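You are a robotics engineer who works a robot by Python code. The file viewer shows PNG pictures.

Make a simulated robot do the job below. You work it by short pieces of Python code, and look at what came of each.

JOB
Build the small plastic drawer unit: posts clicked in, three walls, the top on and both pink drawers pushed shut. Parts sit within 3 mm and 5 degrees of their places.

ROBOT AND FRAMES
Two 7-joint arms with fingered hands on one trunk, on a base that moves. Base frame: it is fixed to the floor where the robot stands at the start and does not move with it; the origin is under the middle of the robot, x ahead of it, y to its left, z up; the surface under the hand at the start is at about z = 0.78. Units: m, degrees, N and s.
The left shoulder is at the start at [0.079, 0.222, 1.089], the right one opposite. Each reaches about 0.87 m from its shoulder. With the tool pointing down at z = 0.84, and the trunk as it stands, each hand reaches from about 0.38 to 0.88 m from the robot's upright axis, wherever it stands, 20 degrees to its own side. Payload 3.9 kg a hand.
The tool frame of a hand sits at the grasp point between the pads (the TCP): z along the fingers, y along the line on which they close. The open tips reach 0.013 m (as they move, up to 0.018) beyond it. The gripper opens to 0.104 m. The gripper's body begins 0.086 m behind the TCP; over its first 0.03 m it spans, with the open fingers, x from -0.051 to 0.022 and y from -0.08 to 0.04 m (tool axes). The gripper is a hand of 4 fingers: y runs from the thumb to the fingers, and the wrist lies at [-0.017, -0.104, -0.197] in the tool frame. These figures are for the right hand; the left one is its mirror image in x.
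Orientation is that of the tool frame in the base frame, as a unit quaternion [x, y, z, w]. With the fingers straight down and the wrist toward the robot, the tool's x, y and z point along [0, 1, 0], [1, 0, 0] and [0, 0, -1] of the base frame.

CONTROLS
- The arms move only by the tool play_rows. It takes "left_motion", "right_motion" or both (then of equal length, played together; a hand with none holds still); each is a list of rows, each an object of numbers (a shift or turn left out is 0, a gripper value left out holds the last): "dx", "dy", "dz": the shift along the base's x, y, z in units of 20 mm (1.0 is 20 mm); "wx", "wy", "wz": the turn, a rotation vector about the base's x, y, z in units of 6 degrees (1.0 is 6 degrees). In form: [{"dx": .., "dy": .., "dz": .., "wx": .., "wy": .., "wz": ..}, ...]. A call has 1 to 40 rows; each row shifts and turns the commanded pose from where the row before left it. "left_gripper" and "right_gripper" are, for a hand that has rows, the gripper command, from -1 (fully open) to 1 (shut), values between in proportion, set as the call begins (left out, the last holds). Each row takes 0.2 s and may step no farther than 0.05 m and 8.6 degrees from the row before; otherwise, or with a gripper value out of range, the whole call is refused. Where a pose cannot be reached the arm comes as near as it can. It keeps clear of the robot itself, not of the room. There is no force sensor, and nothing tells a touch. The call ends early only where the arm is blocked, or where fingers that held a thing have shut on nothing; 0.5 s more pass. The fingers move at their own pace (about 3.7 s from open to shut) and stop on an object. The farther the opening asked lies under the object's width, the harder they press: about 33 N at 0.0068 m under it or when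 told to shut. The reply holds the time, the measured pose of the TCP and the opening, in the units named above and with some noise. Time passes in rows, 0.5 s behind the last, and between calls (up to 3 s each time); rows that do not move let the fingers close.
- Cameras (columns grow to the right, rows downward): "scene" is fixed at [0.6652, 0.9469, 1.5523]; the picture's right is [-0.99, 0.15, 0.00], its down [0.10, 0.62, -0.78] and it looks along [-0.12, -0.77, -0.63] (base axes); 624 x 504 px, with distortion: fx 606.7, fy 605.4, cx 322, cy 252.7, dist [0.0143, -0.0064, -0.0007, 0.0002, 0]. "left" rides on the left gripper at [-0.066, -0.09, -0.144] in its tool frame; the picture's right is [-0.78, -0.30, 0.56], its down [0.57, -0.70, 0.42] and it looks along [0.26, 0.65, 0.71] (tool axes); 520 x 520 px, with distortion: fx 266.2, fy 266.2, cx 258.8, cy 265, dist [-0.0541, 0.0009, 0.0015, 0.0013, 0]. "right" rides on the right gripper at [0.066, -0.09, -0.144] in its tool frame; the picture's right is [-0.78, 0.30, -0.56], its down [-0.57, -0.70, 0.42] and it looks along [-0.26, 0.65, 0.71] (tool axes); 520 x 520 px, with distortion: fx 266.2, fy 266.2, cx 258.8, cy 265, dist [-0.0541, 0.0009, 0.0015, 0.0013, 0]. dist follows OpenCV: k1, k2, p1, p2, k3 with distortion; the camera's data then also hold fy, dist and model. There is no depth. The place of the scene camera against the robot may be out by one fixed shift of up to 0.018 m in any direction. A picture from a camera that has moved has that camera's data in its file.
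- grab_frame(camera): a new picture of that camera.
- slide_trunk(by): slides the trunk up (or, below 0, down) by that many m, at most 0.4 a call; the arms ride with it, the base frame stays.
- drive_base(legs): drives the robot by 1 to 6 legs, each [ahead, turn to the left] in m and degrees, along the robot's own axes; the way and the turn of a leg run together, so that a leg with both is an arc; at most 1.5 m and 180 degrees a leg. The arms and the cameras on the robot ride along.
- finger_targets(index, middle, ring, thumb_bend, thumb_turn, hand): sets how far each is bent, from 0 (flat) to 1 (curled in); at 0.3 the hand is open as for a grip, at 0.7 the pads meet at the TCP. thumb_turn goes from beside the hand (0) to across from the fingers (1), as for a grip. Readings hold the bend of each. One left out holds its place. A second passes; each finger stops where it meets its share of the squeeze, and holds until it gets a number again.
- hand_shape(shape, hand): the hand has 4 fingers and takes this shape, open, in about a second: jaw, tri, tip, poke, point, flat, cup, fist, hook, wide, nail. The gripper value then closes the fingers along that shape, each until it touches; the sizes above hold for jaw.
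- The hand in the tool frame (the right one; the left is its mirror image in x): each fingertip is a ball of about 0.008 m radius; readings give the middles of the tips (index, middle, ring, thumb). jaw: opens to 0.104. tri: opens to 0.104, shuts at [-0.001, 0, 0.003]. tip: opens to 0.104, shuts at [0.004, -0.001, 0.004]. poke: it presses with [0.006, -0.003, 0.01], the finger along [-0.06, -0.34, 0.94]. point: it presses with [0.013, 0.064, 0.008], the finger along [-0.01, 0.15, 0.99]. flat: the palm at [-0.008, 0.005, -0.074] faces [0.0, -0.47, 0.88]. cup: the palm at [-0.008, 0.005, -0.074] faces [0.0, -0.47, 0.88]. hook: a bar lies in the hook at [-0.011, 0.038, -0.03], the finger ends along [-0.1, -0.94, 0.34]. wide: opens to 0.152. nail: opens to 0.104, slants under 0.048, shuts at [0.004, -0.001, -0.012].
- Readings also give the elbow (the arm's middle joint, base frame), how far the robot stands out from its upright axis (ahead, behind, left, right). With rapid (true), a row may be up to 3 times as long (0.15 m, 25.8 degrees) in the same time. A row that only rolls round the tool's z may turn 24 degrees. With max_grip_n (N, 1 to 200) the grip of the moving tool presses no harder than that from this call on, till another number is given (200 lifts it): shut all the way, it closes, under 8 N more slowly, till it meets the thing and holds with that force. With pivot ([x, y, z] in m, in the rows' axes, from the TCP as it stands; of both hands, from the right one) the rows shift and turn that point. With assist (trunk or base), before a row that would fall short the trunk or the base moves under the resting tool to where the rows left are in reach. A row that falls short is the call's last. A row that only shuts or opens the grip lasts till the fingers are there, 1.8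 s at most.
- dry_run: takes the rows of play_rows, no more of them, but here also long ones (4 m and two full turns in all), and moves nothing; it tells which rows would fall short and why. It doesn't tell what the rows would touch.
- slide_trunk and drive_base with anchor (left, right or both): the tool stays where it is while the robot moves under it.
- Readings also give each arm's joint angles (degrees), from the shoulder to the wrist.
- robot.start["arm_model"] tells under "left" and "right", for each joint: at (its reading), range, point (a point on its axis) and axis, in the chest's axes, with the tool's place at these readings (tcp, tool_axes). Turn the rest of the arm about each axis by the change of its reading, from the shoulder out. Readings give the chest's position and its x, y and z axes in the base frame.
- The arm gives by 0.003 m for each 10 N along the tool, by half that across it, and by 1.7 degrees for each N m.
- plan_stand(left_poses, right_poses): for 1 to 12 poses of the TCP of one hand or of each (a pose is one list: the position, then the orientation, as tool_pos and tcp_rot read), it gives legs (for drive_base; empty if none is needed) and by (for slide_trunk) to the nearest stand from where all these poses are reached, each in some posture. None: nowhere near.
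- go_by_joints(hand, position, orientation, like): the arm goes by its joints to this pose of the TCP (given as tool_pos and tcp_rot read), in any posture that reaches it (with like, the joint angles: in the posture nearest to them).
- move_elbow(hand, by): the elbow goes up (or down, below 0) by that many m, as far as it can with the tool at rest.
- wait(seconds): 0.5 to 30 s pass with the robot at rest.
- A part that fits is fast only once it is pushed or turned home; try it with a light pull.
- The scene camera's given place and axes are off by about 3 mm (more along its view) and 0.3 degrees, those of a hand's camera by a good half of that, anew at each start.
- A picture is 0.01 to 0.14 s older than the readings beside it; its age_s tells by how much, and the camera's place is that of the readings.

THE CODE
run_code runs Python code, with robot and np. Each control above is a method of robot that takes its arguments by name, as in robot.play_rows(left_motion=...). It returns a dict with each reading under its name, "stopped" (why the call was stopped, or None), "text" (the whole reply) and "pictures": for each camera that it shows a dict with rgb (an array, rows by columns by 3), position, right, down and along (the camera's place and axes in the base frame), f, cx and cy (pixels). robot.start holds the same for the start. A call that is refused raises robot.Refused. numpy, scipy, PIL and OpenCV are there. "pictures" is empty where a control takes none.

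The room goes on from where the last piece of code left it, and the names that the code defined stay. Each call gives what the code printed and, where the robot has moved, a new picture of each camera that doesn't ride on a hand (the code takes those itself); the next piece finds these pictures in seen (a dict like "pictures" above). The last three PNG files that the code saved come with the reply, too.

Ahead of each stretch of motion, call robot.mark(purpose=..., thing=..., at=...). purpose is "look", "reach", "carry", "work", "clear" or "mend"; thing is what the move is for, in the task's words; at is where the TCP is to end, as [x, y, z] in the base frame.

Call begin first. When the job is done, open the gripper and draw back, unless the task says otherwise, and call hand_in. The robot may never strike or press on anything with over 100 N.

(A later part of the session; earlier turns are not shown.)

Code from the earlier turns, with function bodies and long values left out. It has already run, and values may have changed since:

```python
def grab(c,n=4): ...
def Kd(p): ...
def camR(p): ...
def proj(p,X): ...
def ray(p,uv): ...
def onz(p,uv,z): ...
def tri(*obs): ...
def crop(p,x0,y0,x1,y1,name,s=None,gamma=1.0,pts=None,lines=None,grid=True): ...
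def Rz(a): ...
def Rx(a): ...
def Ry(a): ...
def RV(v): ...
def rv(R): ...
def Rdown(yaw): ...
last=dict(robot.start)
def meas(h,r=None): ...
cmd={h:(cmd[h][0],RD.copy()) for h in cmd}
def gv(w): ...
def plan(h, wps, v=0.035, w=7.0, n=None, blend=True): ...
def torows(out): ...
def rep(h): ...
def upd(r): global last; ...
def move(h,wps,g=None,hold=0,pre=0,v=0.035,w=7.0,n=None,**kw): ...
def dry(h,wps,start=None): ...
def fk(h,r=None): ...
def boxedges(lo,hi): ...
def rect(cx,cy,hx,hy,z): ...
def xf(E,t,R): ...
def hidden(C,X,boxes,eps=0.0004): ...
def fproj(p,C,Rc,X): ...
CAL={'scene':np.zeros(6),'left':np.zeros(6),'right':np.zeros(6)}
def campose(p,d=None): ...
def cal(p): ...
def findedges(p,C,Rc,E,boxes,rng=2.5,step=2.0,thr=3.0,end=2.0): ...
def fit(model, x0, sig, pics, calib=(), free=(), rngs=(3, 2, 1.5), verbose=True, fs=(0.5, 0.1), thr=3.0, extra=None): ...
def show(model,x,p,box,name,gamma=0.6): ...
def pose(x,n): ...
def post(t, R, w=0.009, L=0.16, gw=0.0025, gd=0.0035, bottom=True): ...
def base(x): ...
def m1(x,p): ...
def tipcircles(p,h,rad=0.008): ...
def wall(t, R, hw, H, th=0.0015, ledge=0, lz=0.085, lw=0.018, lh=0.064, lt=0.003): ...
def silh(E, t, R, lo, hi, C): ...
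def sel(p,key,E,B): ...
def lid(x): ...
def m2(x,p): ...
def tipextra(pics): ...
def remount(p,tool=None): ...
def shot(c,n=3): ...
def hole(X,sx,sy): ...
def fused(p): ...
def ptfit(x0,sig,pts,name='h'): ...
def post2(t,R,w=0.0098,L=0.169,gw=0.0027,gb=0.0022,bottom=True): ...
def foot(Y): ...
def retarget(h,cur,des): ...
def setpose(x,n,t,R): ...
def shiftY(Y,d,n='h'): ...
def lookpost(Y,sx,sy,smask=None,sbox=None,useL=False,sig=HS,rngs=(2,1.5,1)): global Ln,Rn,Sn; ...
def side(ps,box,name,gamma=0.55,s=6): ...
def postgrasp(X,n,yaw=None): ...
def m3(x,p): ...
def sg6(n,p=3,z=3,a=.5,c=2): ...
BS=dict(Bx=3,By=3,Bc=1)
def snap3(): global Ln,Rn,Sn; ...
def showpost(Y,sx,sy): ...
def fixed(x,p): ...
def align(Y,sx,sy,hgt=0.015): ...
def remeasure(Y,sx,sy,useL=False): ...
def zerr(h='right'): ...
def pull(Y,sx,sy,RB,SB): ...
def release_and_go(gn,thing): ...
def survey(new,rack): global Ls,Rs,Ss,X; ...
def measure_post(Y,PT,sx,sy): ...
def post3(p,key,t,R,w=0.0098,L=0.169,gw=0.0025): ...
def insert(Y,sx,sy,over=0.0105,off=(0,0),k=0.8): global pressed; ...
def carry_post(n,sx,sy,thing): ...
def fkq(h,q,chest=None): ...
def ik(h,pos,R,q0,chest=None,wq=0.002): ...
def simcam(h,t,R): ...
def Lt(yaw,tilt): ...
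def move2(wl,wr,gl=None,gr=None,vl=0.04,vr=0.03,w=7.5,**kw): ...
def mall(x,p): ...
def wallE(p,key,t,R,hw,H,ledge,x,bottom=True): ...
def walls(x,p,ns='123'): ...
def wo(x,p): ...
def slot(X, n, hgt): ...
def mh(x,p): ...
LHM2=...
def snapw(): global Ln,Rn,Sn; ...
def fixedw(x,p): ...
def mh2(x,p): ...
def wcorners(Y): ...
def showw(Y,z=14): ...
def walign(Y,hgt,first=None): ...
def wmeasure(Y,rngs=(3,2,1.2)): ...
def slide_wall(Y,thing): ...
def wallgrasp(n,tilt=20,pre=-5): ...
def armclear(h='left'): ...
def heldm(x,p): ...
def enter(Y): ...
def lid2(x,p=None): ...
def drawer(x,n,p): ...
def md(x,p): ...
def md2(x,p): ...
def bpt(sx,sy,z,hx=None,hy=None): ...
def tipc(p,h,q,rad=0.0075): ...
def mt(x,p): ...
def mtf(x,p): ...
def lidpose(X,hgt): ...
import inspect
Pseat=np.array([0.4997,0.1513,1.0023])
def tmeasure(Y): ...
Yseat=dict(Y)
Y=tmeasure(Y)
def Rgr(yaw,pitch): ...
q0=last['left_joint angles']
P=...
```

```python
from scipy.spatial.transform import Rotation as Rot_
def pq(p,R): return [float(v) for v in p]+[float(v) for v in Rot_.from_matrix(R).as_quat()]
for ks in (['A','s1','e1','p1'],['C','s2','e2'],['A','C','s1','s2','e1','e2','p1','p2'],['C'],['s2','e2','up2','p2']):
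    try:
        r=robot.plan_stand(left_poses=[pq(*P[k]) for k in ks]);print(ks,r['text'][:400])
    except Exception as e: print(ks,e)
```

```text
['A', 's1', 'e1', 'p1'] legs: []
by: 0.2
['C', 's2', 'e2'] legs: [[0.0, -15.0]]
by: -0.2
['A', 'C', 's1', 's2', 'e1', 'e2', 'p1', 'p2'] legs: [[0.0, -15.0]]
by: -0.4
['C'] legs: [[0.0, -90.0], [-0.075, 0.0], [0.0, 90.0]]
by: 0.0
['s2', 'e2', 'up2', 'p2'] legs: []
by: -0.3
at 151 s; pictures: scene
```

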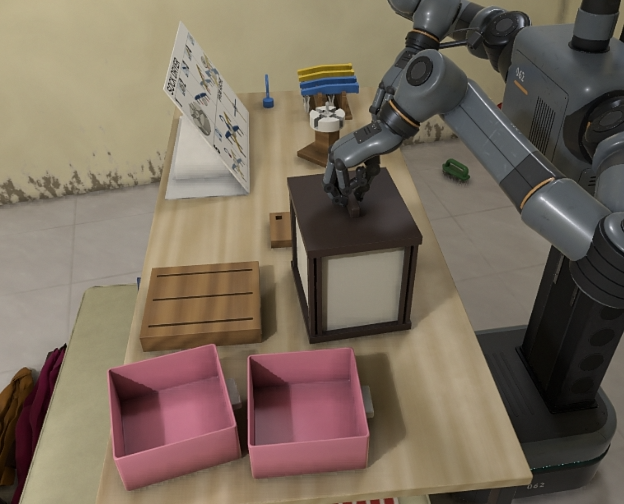

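```python
OFF=np.array([0.0014,0.002,0.0027])
def dgrasp(x,n,depth=0.009,pitch=11):
    t,R=pose(x,n);return t+R@np.array([-x['Dx']/1000+0.00125,0,x['Dh']/1000-depth]),R@Rgr(0,pitch)
gp,gR=dgrasp(Y,'A');gp=gp+OFF
Rc_=cmd['left'][1]
wps=[(Pseat+[0,0.003,0.028],Rc_),(Pseat+[0.003,0.04,0.042],Rc_),([0.52,0.31,1.025],Rgr(-1,6)),([0.532,0.405,0.965],gR),(gp+[0,0,0.045],gR)]
t=dry('left',wps+[(gp,gR)]);print(t)
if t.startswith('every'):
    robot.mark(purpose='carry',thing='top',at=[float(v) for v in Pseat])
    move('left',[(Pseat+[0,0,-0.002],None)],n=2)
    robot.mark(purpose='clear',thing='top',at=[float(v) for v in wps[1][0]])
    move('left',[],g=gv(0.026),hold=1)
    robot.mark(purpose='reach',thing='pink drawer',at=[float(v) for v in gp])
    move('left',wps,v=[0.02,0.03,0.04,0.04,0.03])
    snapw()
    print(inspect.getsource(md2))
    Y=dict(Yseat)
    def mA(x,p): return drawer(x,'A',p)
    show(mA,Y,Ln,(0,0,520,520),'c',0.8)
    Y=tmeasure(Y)
```

```text
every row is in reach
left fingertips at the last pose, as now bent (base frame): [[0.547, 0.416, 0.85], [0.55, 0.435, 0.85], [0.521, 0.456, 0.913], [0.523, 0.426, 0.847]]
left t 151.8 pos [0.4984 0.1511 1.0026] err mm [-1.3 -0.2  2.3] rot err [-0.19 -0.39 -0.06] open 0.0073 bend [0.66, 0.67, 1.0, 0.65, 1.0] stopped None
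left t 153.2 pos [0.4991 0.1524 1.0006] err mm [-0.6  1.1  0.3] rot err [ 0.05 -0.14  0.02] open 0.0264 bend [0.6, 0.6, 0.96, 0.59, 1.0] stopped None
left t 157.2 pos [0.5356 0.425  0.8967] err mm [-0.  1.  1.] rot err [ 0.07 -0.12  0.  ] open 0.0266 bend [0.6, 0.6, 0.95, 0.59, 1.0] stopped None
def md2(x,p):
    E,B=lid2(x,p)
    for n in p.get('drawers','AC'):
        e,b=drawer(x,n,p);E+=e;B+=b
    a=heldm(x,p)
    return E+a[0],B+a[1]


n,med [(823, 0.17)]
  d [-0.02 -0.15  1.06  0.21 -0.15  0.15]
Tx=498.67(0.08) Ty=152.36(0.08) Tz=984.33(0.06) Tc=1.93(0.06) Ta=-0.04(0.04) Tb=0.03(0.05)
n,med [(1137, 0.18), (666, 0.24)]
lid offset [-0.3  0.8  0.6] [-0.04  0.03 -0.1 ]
at 157 s; pictures: scene, c.png, a.png, b.png
```

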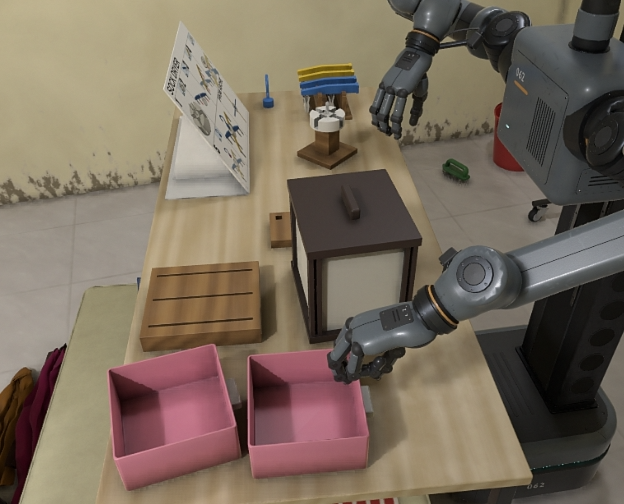

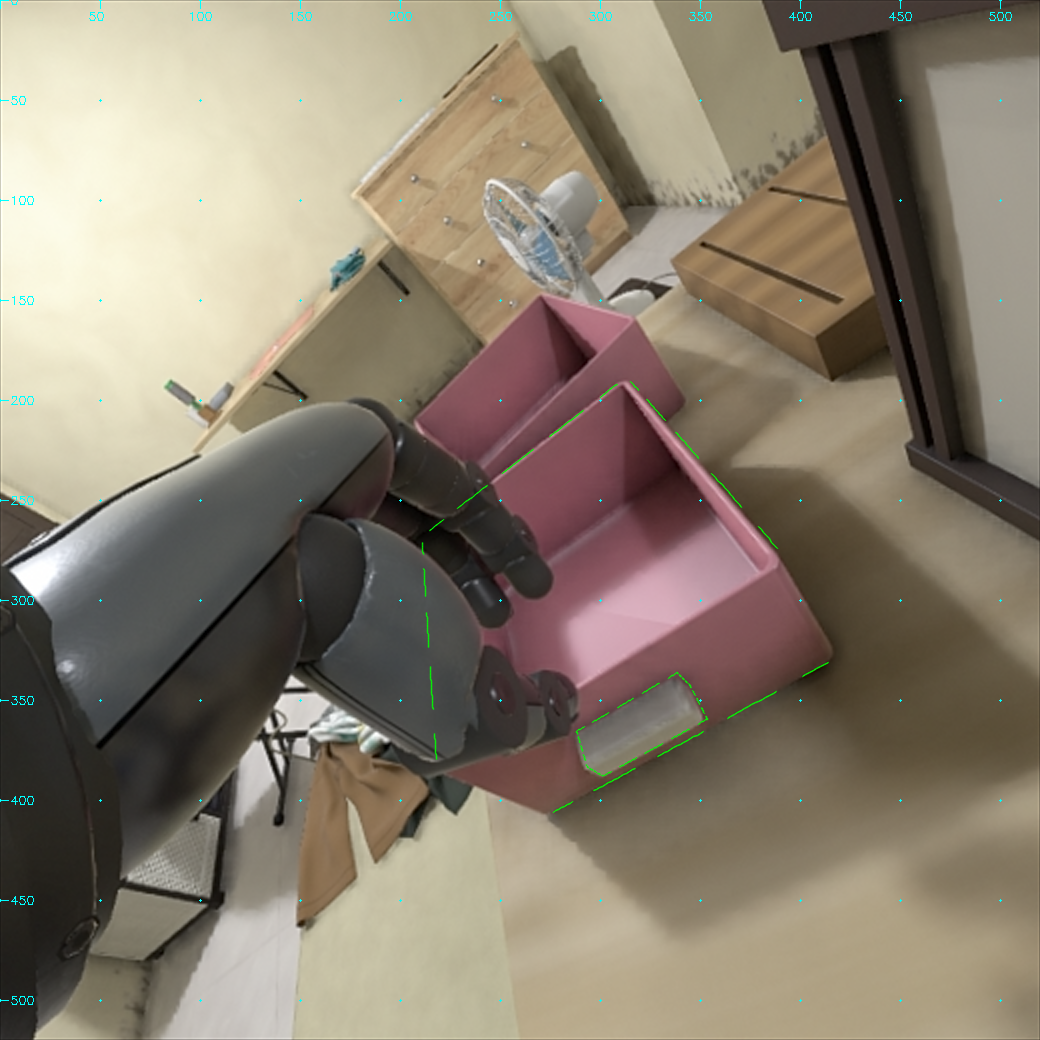

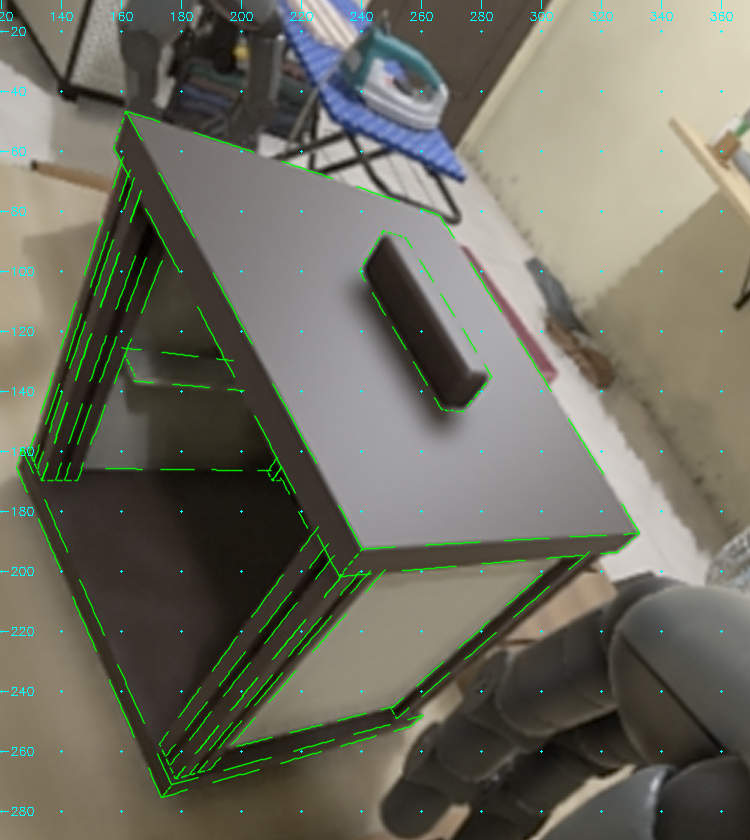

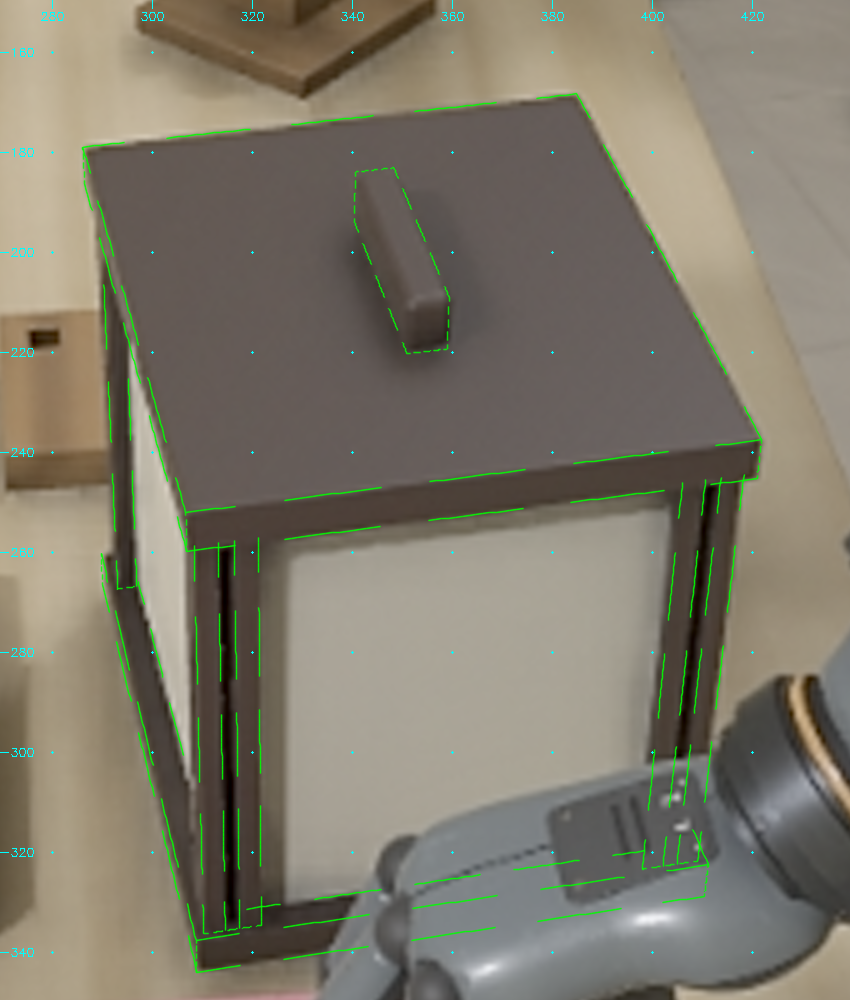

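```python
print(CAL,type(LHM2),np.shape(LHM2))
LA0,SA0=Ln,Sn
crop(Ln,210,170,430,420,'a',gamma=0.9)
crop(Sn,95,335,385,500,'b',gamma=0.9)
print(last['left_joint angles'],last['left_fingertips'])
```

```text
{'scene': array([-3.894 , 10.9777, -7.8007, -0.044 , -0.0787, -0.4299]), 'left': array([ 1.9097,  2.8877,  1.5029, -0.1015,  0.2085,  0.1758]), 'right': array([-0.5855,  0.4201, -0.7552, -0.169 ,  0.1215,  0.1136])} <class 'list'> (1, 14, 2)
[26.2, 119.7, -52.3, 124.5, 51.5, -14.1, 60.9] [[-0.0091, 0.0212, 0.005], [0.0109, 0.0209, 0.0041], [0.0296, -0.0067, -0.0541], [0.0005, -0.0227, 0.0028]]
at 157 s; pictures: a.png, b.png
```

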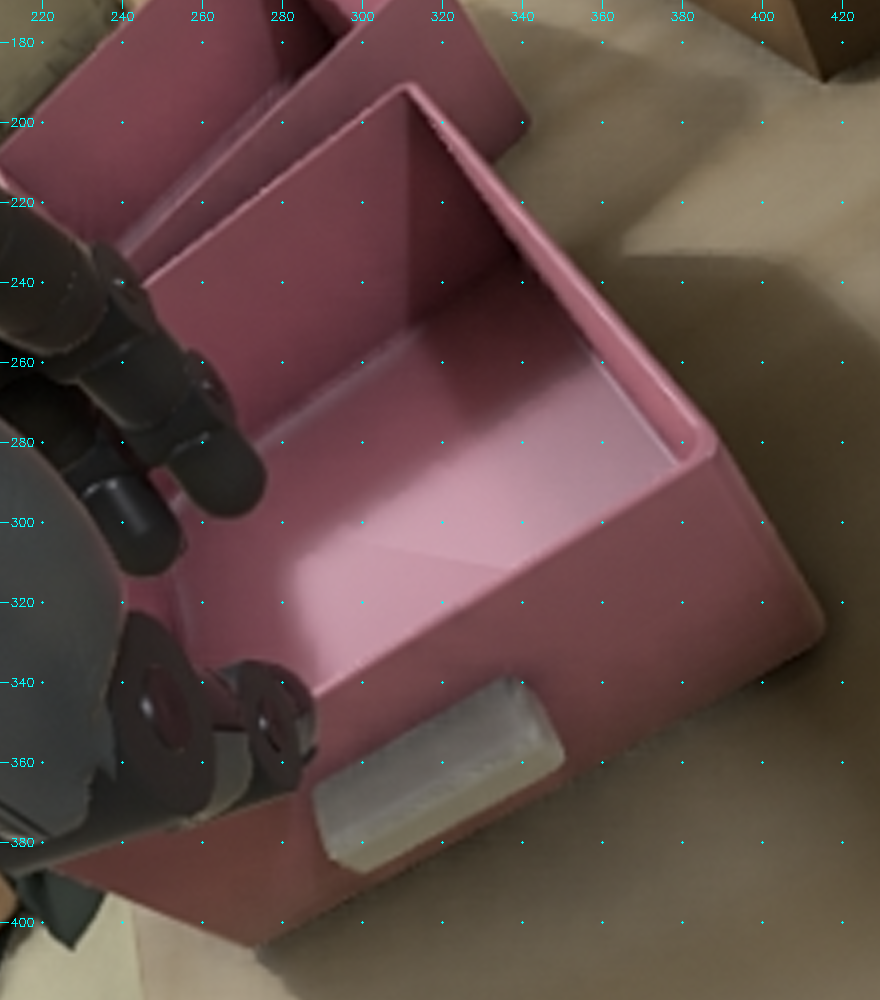

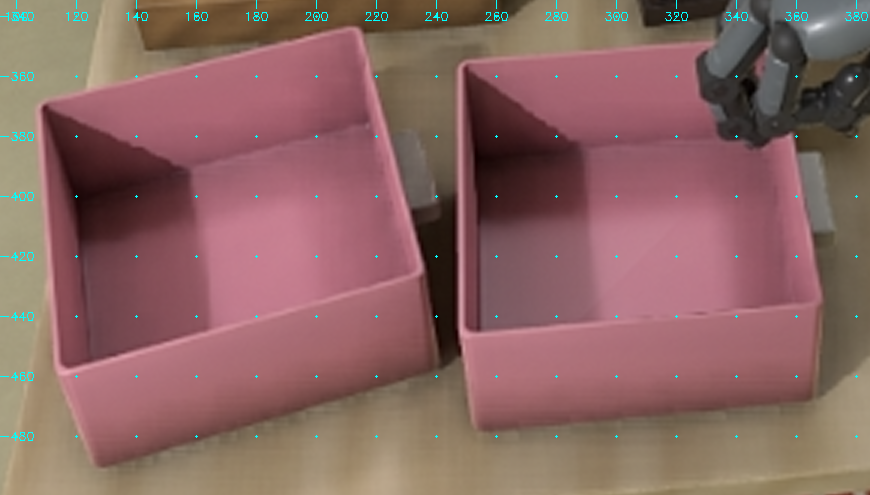

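```python
LHM3=[[(0,275),(95,222),(170,192),(205,205),(248,232),(270,258),(282,290),(262,318),(292,335),(295,368),(215,394),(150,345),(70,430),(60,520),(0,520)]]
Y.update(Dr=3.5,Dt=2.5)
def drawer2(x,n,p):
    E,B=drawer(x,n,p);t,R=pose(x,n);a,b,h,th,r=[x[k]/1000 for k in('Dx','Dy','Dh','Dt','Dr')]
    k='dv'+n
    if k not in p:
        c=R.T@(p['position']-t);cs=[(i,j) for i in(-1,1) for j in(-1,1)]
        ang=[np.arctan2(np.cross(np.r_[-c[:2],0],[i*a-c[0],j*b-c[1],0])[2],-c[:2]@(np.array([i*a,j*b])-c[:2])) for i,j in cs]
        p[k]=(c,cs[int(np.argmax(ang))],cs[int(np.argmin(ang))])
    c,c1,c2=p[k];L=[]
    for (i,j),s in((c1,1),(c2,-1)):
        m=np.array([i*(a-r),j*(b-r)]);d=m-c[:2];d/=np.linalg.norm(d);q=m+s*r*np.array([-d[1],d[0]]);L.append((np.r_[q,0.004],np.r_[q,h-0.004]))
    if abs(c[0])>a: s=np.sign(c[0]);L.append(([s*(a-th),-b+.006,h+1e-4],[s*(a-th),b-.006,h+1e-4]))
    if abs(c[1])>b: s=np.sign(c[1]);L.append(([-a+.006,s*(b-th),h+1e-4],[a-.006,s*(b-th),h+1e-4]))
    return E+[(t+R@np.array(u),t+R@np.array(v)) for u,v in L],B
def mA(x,p): return drawer2(x,'A',p)
def mAC(x,p):
    a=drawer2(x,'A',p)
    if p['cam']=='scene': b=drawer2(x,'C',p);return a[0]+b[0],a[1]+b[1]
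    return a
LA0['mask']=LHM3;SA0['mask']=[[(320,300),(420,300),(420,385),(330,388)]]
Z=fit(mAC,Y,dict(Ax=3,Ay=3,Az=0.5,Ac=2,Cx=3,Cy=3,Cz=0.5,Cc=2,Dx=1,Dy=1,Dh=1,Dr=2,Dt=.5,Gx=1,Gy=1,Gz=1,Gt=1),[LA0,SA0],free=[LA0],fs=(3,0.3),rngs=(3,2,1.2))
show(mAC,Z,LA0,(210,170,430,420),'a',0.9);show(mAC,Z,SA0,(95,335,385,500),'b',0.9)
# in robot frame
def nominal(p):
    q={k:v for k,v in p.items() if k!='d'};q['d']=-CAL[p['cam']];return q
q=nominal(LA0);Zr=fit(mA,Z,dict(Ax=5,Ay=5,Az=5,Ac=2),[q],rngs=(6,4,2,1.2))
q2=dict(LA0);q2['d']=np.zeros(6);Zr2=fit(mA,Z,dict(Ax=5,Ay=5,Az=5,Ac=2),[q2],rngs=(4,2,1.2))
print(fk('left')[0],cmd['left'][0],last['left_tool_pos'])
tp,tR=fk('left');tips=tp+np.array(last['left_fingertips'])@tR.T
crop(cal(q),200,240,320,380,'c',gamma=0.6,pts=tips)
```

```text
Dx=79.18(0.12) Dy=79.72(0.14) Dh=76.05(0.30) Gx=15.53(0.23) Gy=24.44(0.14) Gz=51.65(0.24) Gt=11.86(0.49) Ax=613.63(0.16) Ay=417.76(0.36) Az=781.93(0.45) Ac=-3.29(0.10) Cx=801.09(0.14) Cy=390.96(0.38) Cc=9.37(0.09) Cz=780.91(0.45) Dr=3.50(2.00) Dt=1.59(0.23)
n,med [(190, 0.09), (395, 0.19)]
  d [-2.59 -5.66  1.1   0.76 -0.67 -0.09]
Ax=613.05(0.13) Ay=418.07(0.09) Az=782.29(0.20) Ac=-3.72(0.07)
n,med [(188, 0.16)]
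Ax=612.35(0.13) Ay=419.11(0.08) Az=779.96(0.20) Ac=-3.44(0.07)
n,med [(180, 0.13)]
[0.5361 0.4251 0.8968] [0.5356 0.424  0.8957] [0.5356, 0.425, 0.8967]
at 157 s; pictures: a.png, b.png, c.png
```

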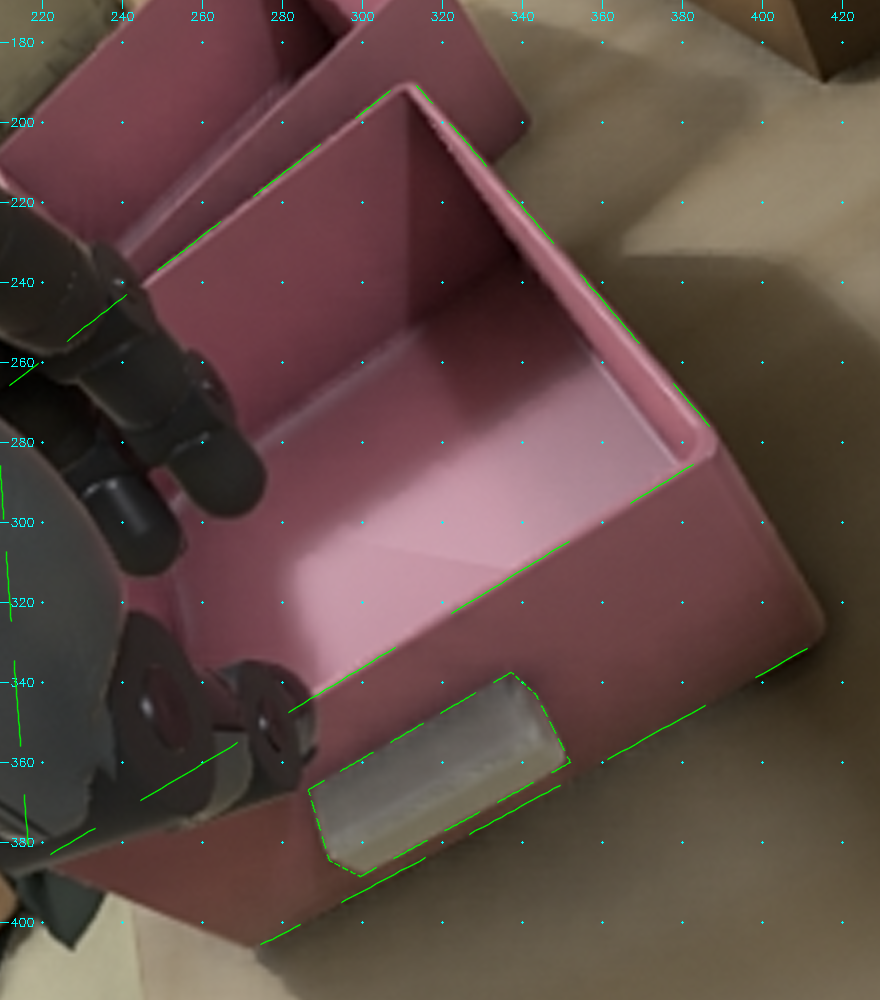

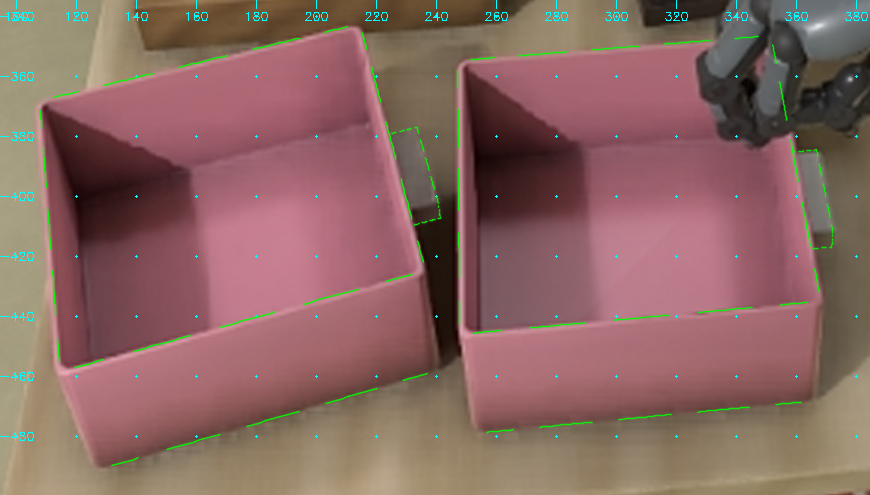

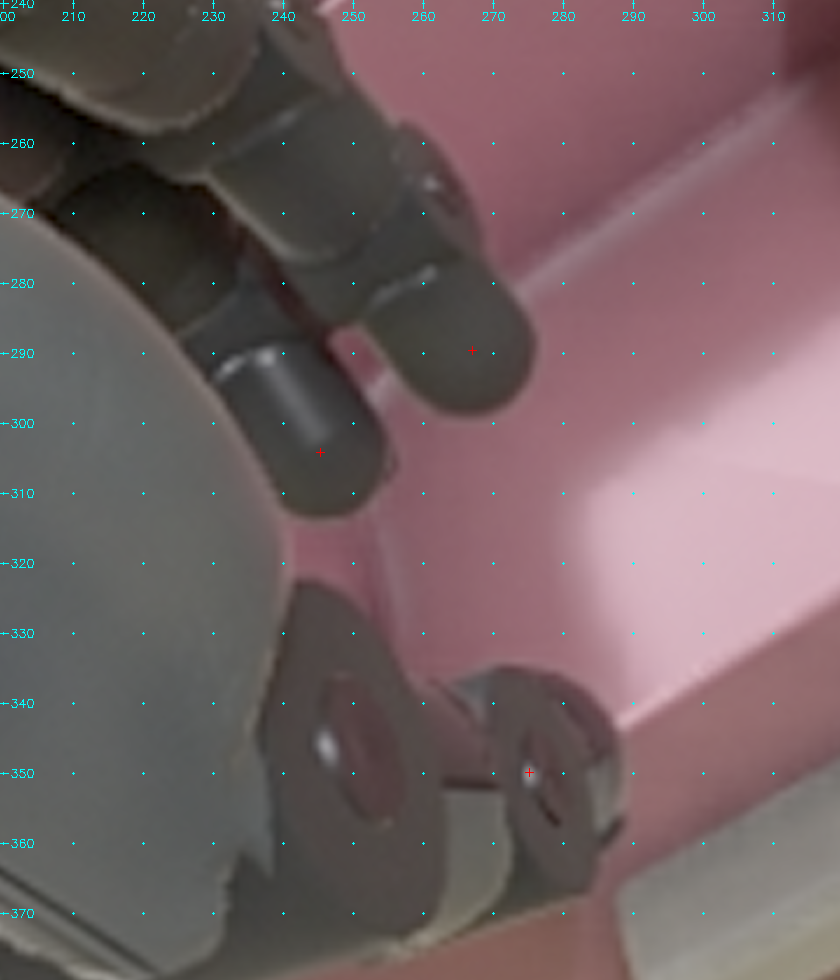

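```python
_d2=drawer2
def drawer2(x,n,p):
    E,B=_d2(x,n,p);t,R=pose(x,n);a,b,h=[x[k]/1000 for k in('Dx','Dy','Dh')];th=0.0014;e=0.006
    return E,[(t,R,[-a+.002,-b+.002,0],[a-.002,b-.002,th]),(t,R,[-a,-b+e,0],[-a+th,b-e,h]),(t,R,[a-th,-b+e,0],[a,b-e,h]),(t,R,[-a+e,-b,0],[a-e,-b+th,h]),(t,R,[-a+e,b-th,0],[a-e,b,h]),B[-1]]
Z=fit(mAC,Z,dict(Ax=3,Ay=3,Az=0.5,Ac=2,Cx=3,Cy=3,Cz=0.5,Cc=2,Dx=1,Dy=1,Dh=1,Dr=2,Dt=.5,Gx=1,Gy=1,Gz=1,Gt=1),[LA0,SA0],free=[LA0],fs=(3,0.3),rngs=(2,1.2))
show(mAC,Z,LA0,(210,170,430,420),'a',0.9)
Zr=fit(mA,Z,dict(Ax=5,Ay=5,Az=5,Ac=2),[nominal(LA0)],rngs=(6,4,2,1.2))
gp,gR=dgrasp(Zr,'A');gp=gp-[0.0003,0.001,0.0007];print(gp,cmd['left'][0])
Y=Z
if np.linalg.norm(gp[:2]-cmd['left'][0][:2])<0.004 and abs(gp[2]-0.849)<0.003:
    move('left',[(gp+[0,0,0.02],gR),(gp,gR)],v=0.015)
    move('left',[],g=1,hold=1)
    print(last['left_fingertips'])
    snapw();Ln['mask']=LHM3
    Zr=fit(mA,Zr,dict(Ax=5,Ay=5,Az=5,Ac=2,Aa=2,Ab=2),[nominal(Ln)],rngs=(6,4,2,1.2)) if 'Aa' in Zr else fit(mA,dict(Zr,Aa=0,Ab=0),dict(Ax=5,Ay=5,Az=5,Ac=2,Aa=2,Ab=2),[nominal(Ln)],rngs=(6,4,2,1.2))
    show(mA,Zr,nominal(Ln),(150,120,450,440),'c',0.9);show(mA,Y,Sn,(225,315,425,500),'b',0.8)
```

```text
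Dx=79.31(0.10) Dy=79.50(0.16) Dh=76.57(0.33) Gx=15.89(0.21) Gy=24.16(0.15) Gz=51.69(0.25) Gt=11.32(0.44) Ax=613.56(0.12) Ay=418.32(0.36) Az=782.35(0.44) Ac=-3.30(0.09) Cx=801.11(0.14) Cy=390.80(0.37) Cc=9.38(0.09) Cz=780.40(0.44) Dr=3.08(0.61) Dt=1.22(0.24)
n,med [(231, 0.11), (444, 0.19)]
  d [-2.8  -5.57 -0.15  0.77 -0.41 -0.24]
Ax=613.56(0.10) Ay=417.71(0.07) Az=781.50(0.17) Ac=-3.56(0.07)
n,med [(226, 0.13)]
[0.5354 0.4216 0.8484] [0.5356 0.424  0.8957]
left t 158.6 pos [0.5367 0.4211 0.8496] err mm [ 1.3 -0.5  1.2] rot err [ 0.04 -0.04 -0.26] open 0.0266 bend [0.6, 0.6, 0.95, 0.59, 1.0] stopped None
left t 160.3 pos [0.5366 0.421  0.8497] err mm [ 1.2 -0.6  1.3] rot err [ 0.04 -0.04 -0.26] open 0.0014 bend [0.71, 0.71, 0.98, 0.68, 1.0] stopped None
[[-0.0071, 0.0052, 0.003], [0.01, 0.0053, 0.0033], [0.0301, -0.007, -0.0591], [0.001, -0.0086, 0.0007]]
Ax=612.91(0.15) Ay=419.83(0.14) Az=782.84(0.13) Ac=-2.05(0.07) Aa=-0.12(0.12) Ab=-0.26(0.08)
n,med [(198, 0.15)]
at 160 s; pictures: scene, a.png, c.png, b.png
```

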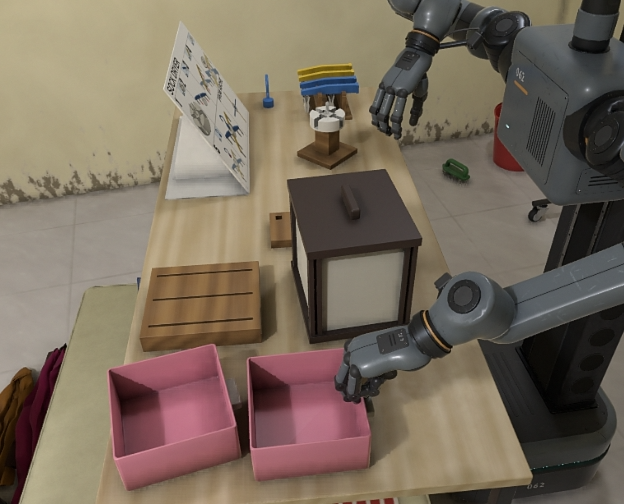

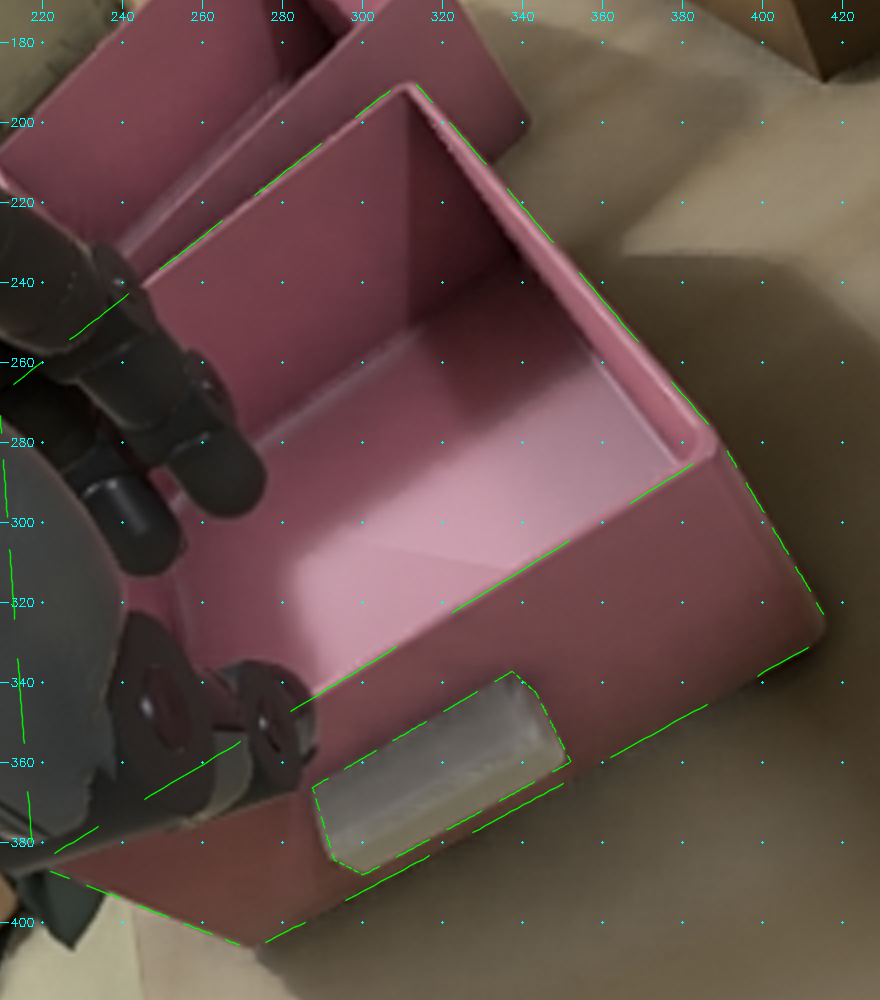

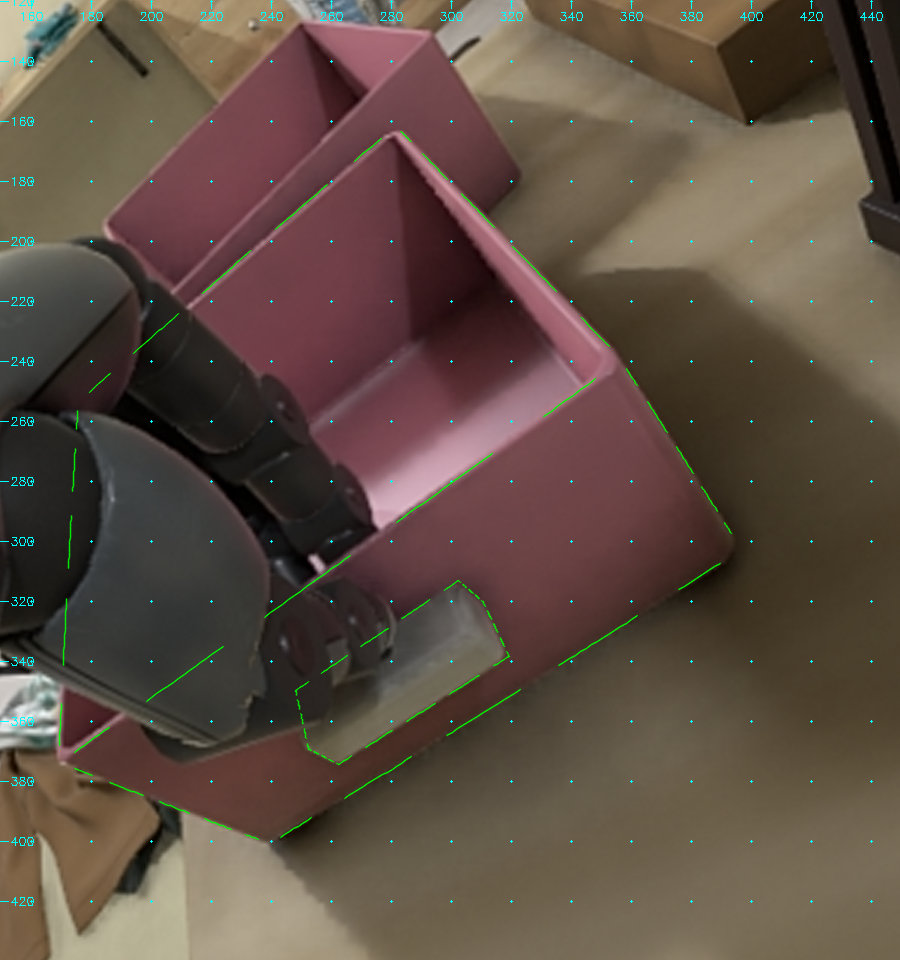

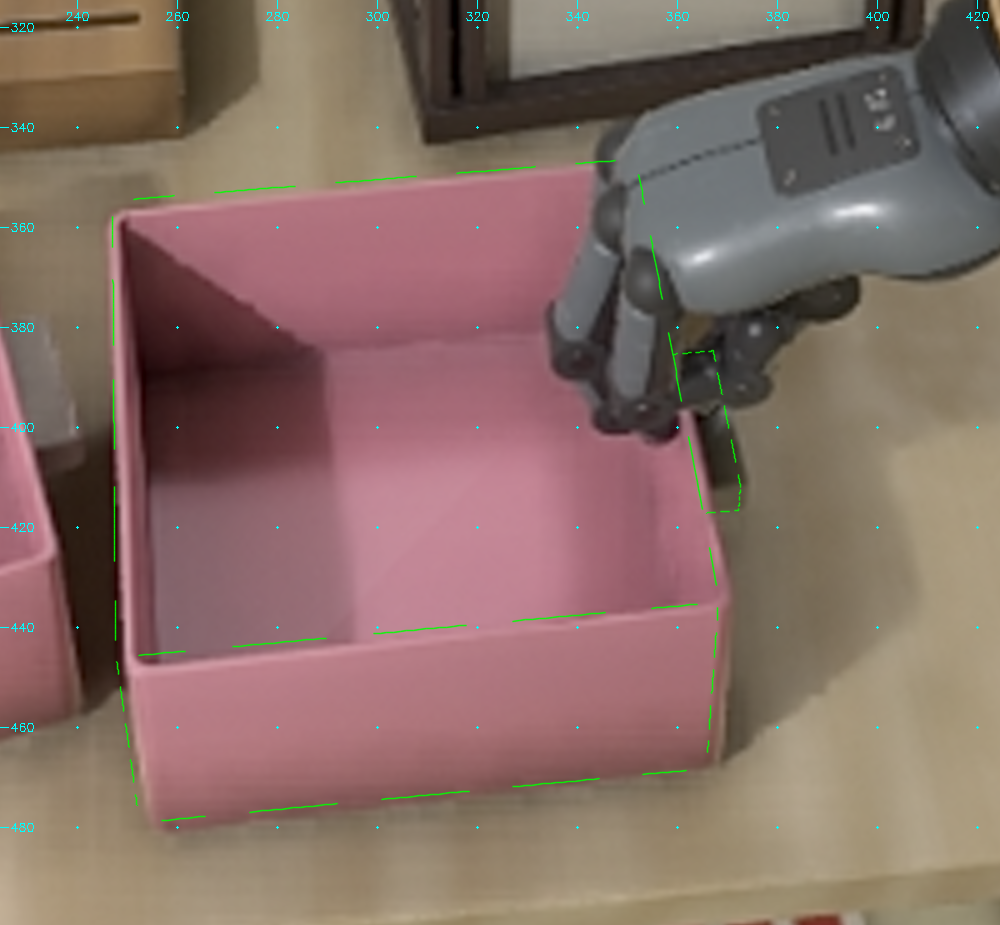

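```python
def torel(x,n,tool):
    t,R=pose(x,n);return tool[1].T@(t-tool[0]),tool[1].T@R
def fromrel(rel,tool): return tool[0]+tool[1]@rel[0],tool[1]@rel[1]
REL=torel(Zr,'A',Ln['tool']);print(REL[0],rv(REL[1]@Rdown(0)))
def DS(n,s=5,a=3): return {n+'x':s,n+'y':s,n+'z':s,n+'a':a,n+'b':a,n+'c':a}
def inhand(n,rel,rngs=(6,4,2,1.2)):
    global Ln
    snapw();Ln['mask']=LHM3;x=dict(Y);setpose(x,n,*fromrel(rel,Ln['tool']));q=nominal(Ln);m=lambda x,p:drawer2(x,n,p)
    x=fit(m,x,DS(n),[q],rngs=rngs);show(m,x,q,(130,100,450,440),'c',0.9)
    r=torel(x,n,Ln['tool']);print('rel',np.round(r[0]*1000,1),np.round(rv(Rdown(0)@r[1]),2));return r,x
robot.mark(purpose='carry',thing='pink drawer',at=[0.385,0.148,0.868])
move('left',[(cmd['left'][0]+[-0.005,0,0.032],None)],v=0.012)
print(last['left_fingertips'])
REL,Zr=inhand('A',REL,rngs=(10,6,4,2,1.2))
show(mA,Zr,Sn,(225,285,425,500),'b',0.8)
```

```text
[0.0037 0.0624 0.0796] [10.7308 -0.0417 -1.7715]
left t 161.6 pos [0.5317 0.4224 0.8799] err mm [ 1.3  0.8 -0.5] rot err [ 0.12  0.03 -0.25] open 0.0008 bend [0.7, 0.71, 1.0, 0.68, 1.0] stopped None
[[-0.0064, 0.006, 0.0043], [0.01, 0.0053, 0.0033], [0.0298, -0.0047, -0.0645], [-0.0003, -0.0076, 0.0014]]
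Ax=597.81(0.20) Ay=425.78(0.17) Az=808.51(0.18) Ac=2.15(0.10) Aa=-1.01(0.14) Ab=5.70(0.11)
n,med [(164, 0.27)]
rel [ 8.1 51.9 83.5] [-0.55 16.58  6.04]
at 162 s; pictures: scene, c.png, b.png
```

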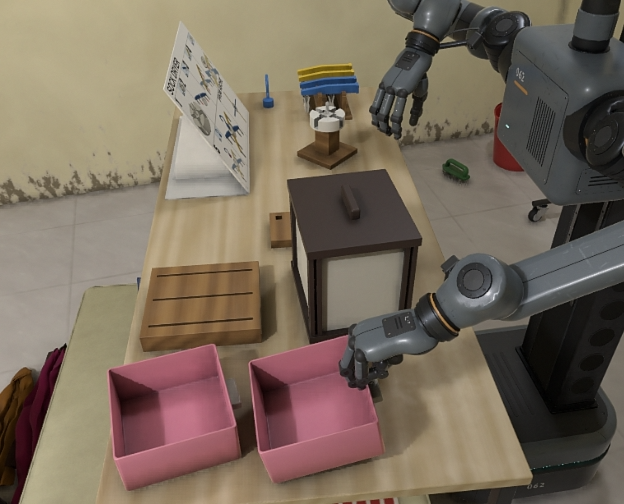

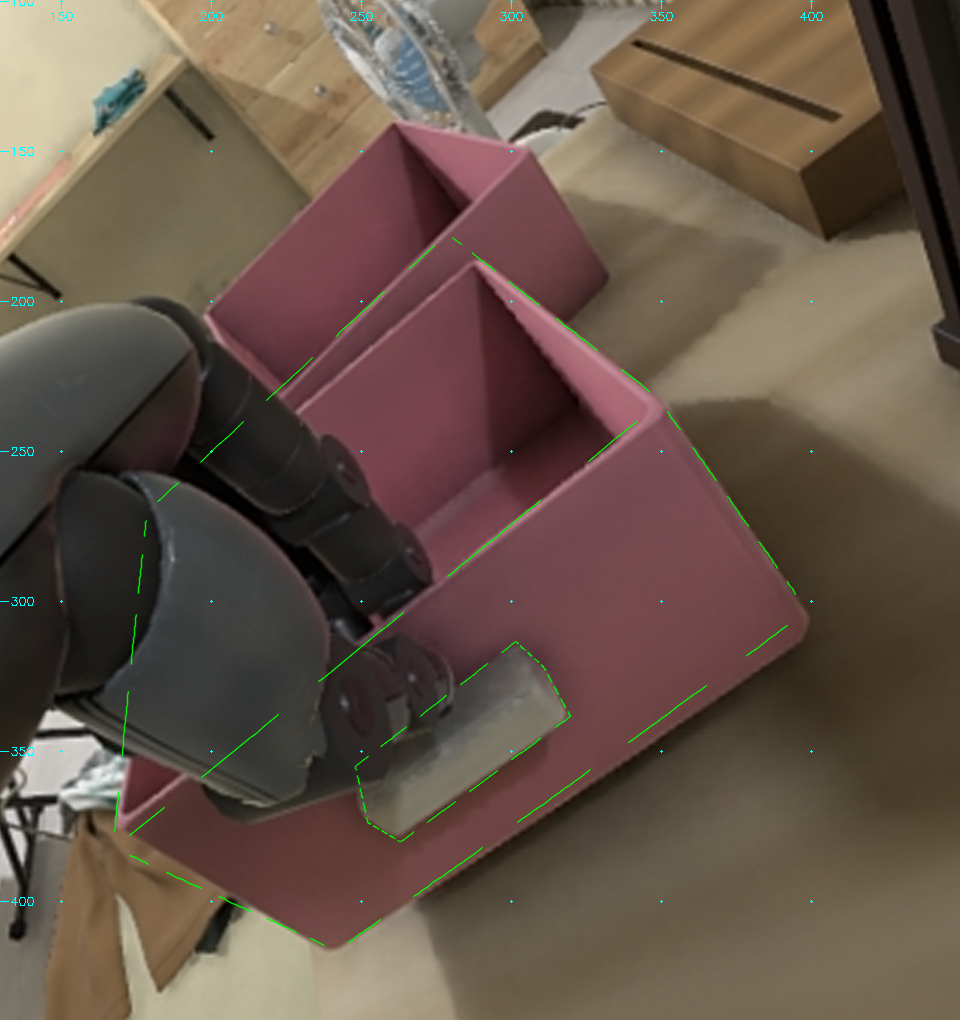

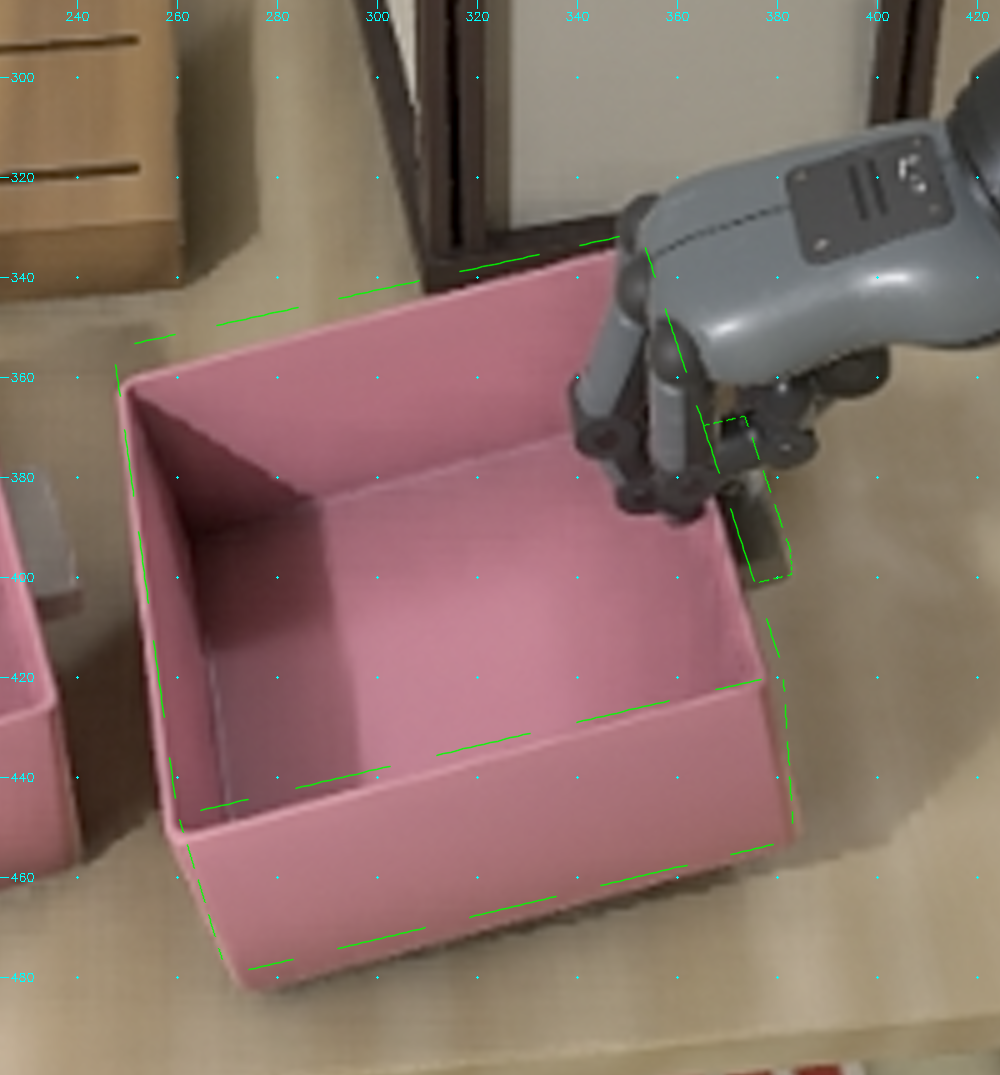

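```python
def dc(i,j,k): return [i*Y['Dx']/1000,j*Y['Dy']/1000,k*Y['Dh']/1000]
q=nominal(Ln)
for k in [k for k in q if k[:2] in('dr','dh','dv')]: q.pop(k)
x=ptfit(Zr,DS('A',20,15),[(q,dc(1,-1,1),(288,185.5)),(q,dc(-1,-1,1),(351.5,234)),(q,dc(-1,-1,0),(401,310)),(q,dc(-1,1,0),(241,417.5)),(q,dc(-1,1,1),(168,375.5))],name='A')
Zr=fit(mA,x,DS('A'),[q],rngs=(3,2,1.2));show(mA,Zr,q,(130,100,450,440),'c',0.9)
REL=torel(Zr,'A',Ln['tool']);print('rel',np.round(REL[0]*1000,1),np.round(rv(Rdown(0)@REL[1]),2))
t,R=pose(Zr,'A');print([np.round(t+R@dc(i,j,0),4) for i in(-1,1) for j in(-1,1)])
tp,tR=Ln['tool'];print('tips in drawer frame',np.round(((tp+np.array(last['left_fingertips'])@tR.T-t)@R)*1000,1))
for k in [k for k in Sn if k[:2] in('dr','dh','dv')]: Sn.pop(k)
Sn['mask']=[[(335,300),(420,300),(420,385),(365,392),(335,385)]]
Zs=fit(mA,Zr,DS('A',3,2),[Sn],rngs=(3,2,1.2));show(mA,Zs,Sn,(225,285,425,500),'b',0.8)
```

```text
{'Ax': np.float64(595.96), 'Ay': np.float64(425.59), 'Az': np.float64(801.09), 'Aa': np.float64(0.21), 'Ab': np.float64(10.29), 'Ac': np.float64(1.22)} [ 0.2  0.1 -0.1  0.3  0.3 -2.5 -2.2 -0.1  0.2  0.3]
Ax=594.64(0.12) Ay=425.00(0.13) Az=801.85(0.13) Ac=0.96(0.07) Aa=-0.10(0.11) Ab=9.99(0.07)
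n,med [(219, 0.16)]
rel [ 7.1 47.6 89.5] [ 0.08 20.88  4.77]
[array([0.5179, 0.3442, 0.8155]), array([0.5152, 0.5032, 0.8157]), array([0.6741, 0.3468, 0.788 ]), array([0.6714, 0.5058, 0.7882])]
tips in drawer frame [[ -70.1   -8.7   64.6]
 [ -69.8    7.7   65.5]
 [-101.6   29.4  125.5]
 [ -83.3   -1.5   62.5]]
Ax=595.07(0.29) Ay=426.91(0.48) Az=801.06(0.64) Ac=1.30(0.14) Aa=0.29(0.10) Ab=9.97(0.23)
n,med [(200, 0.12)]
at 162 s; pictures: c.png, b.png
```

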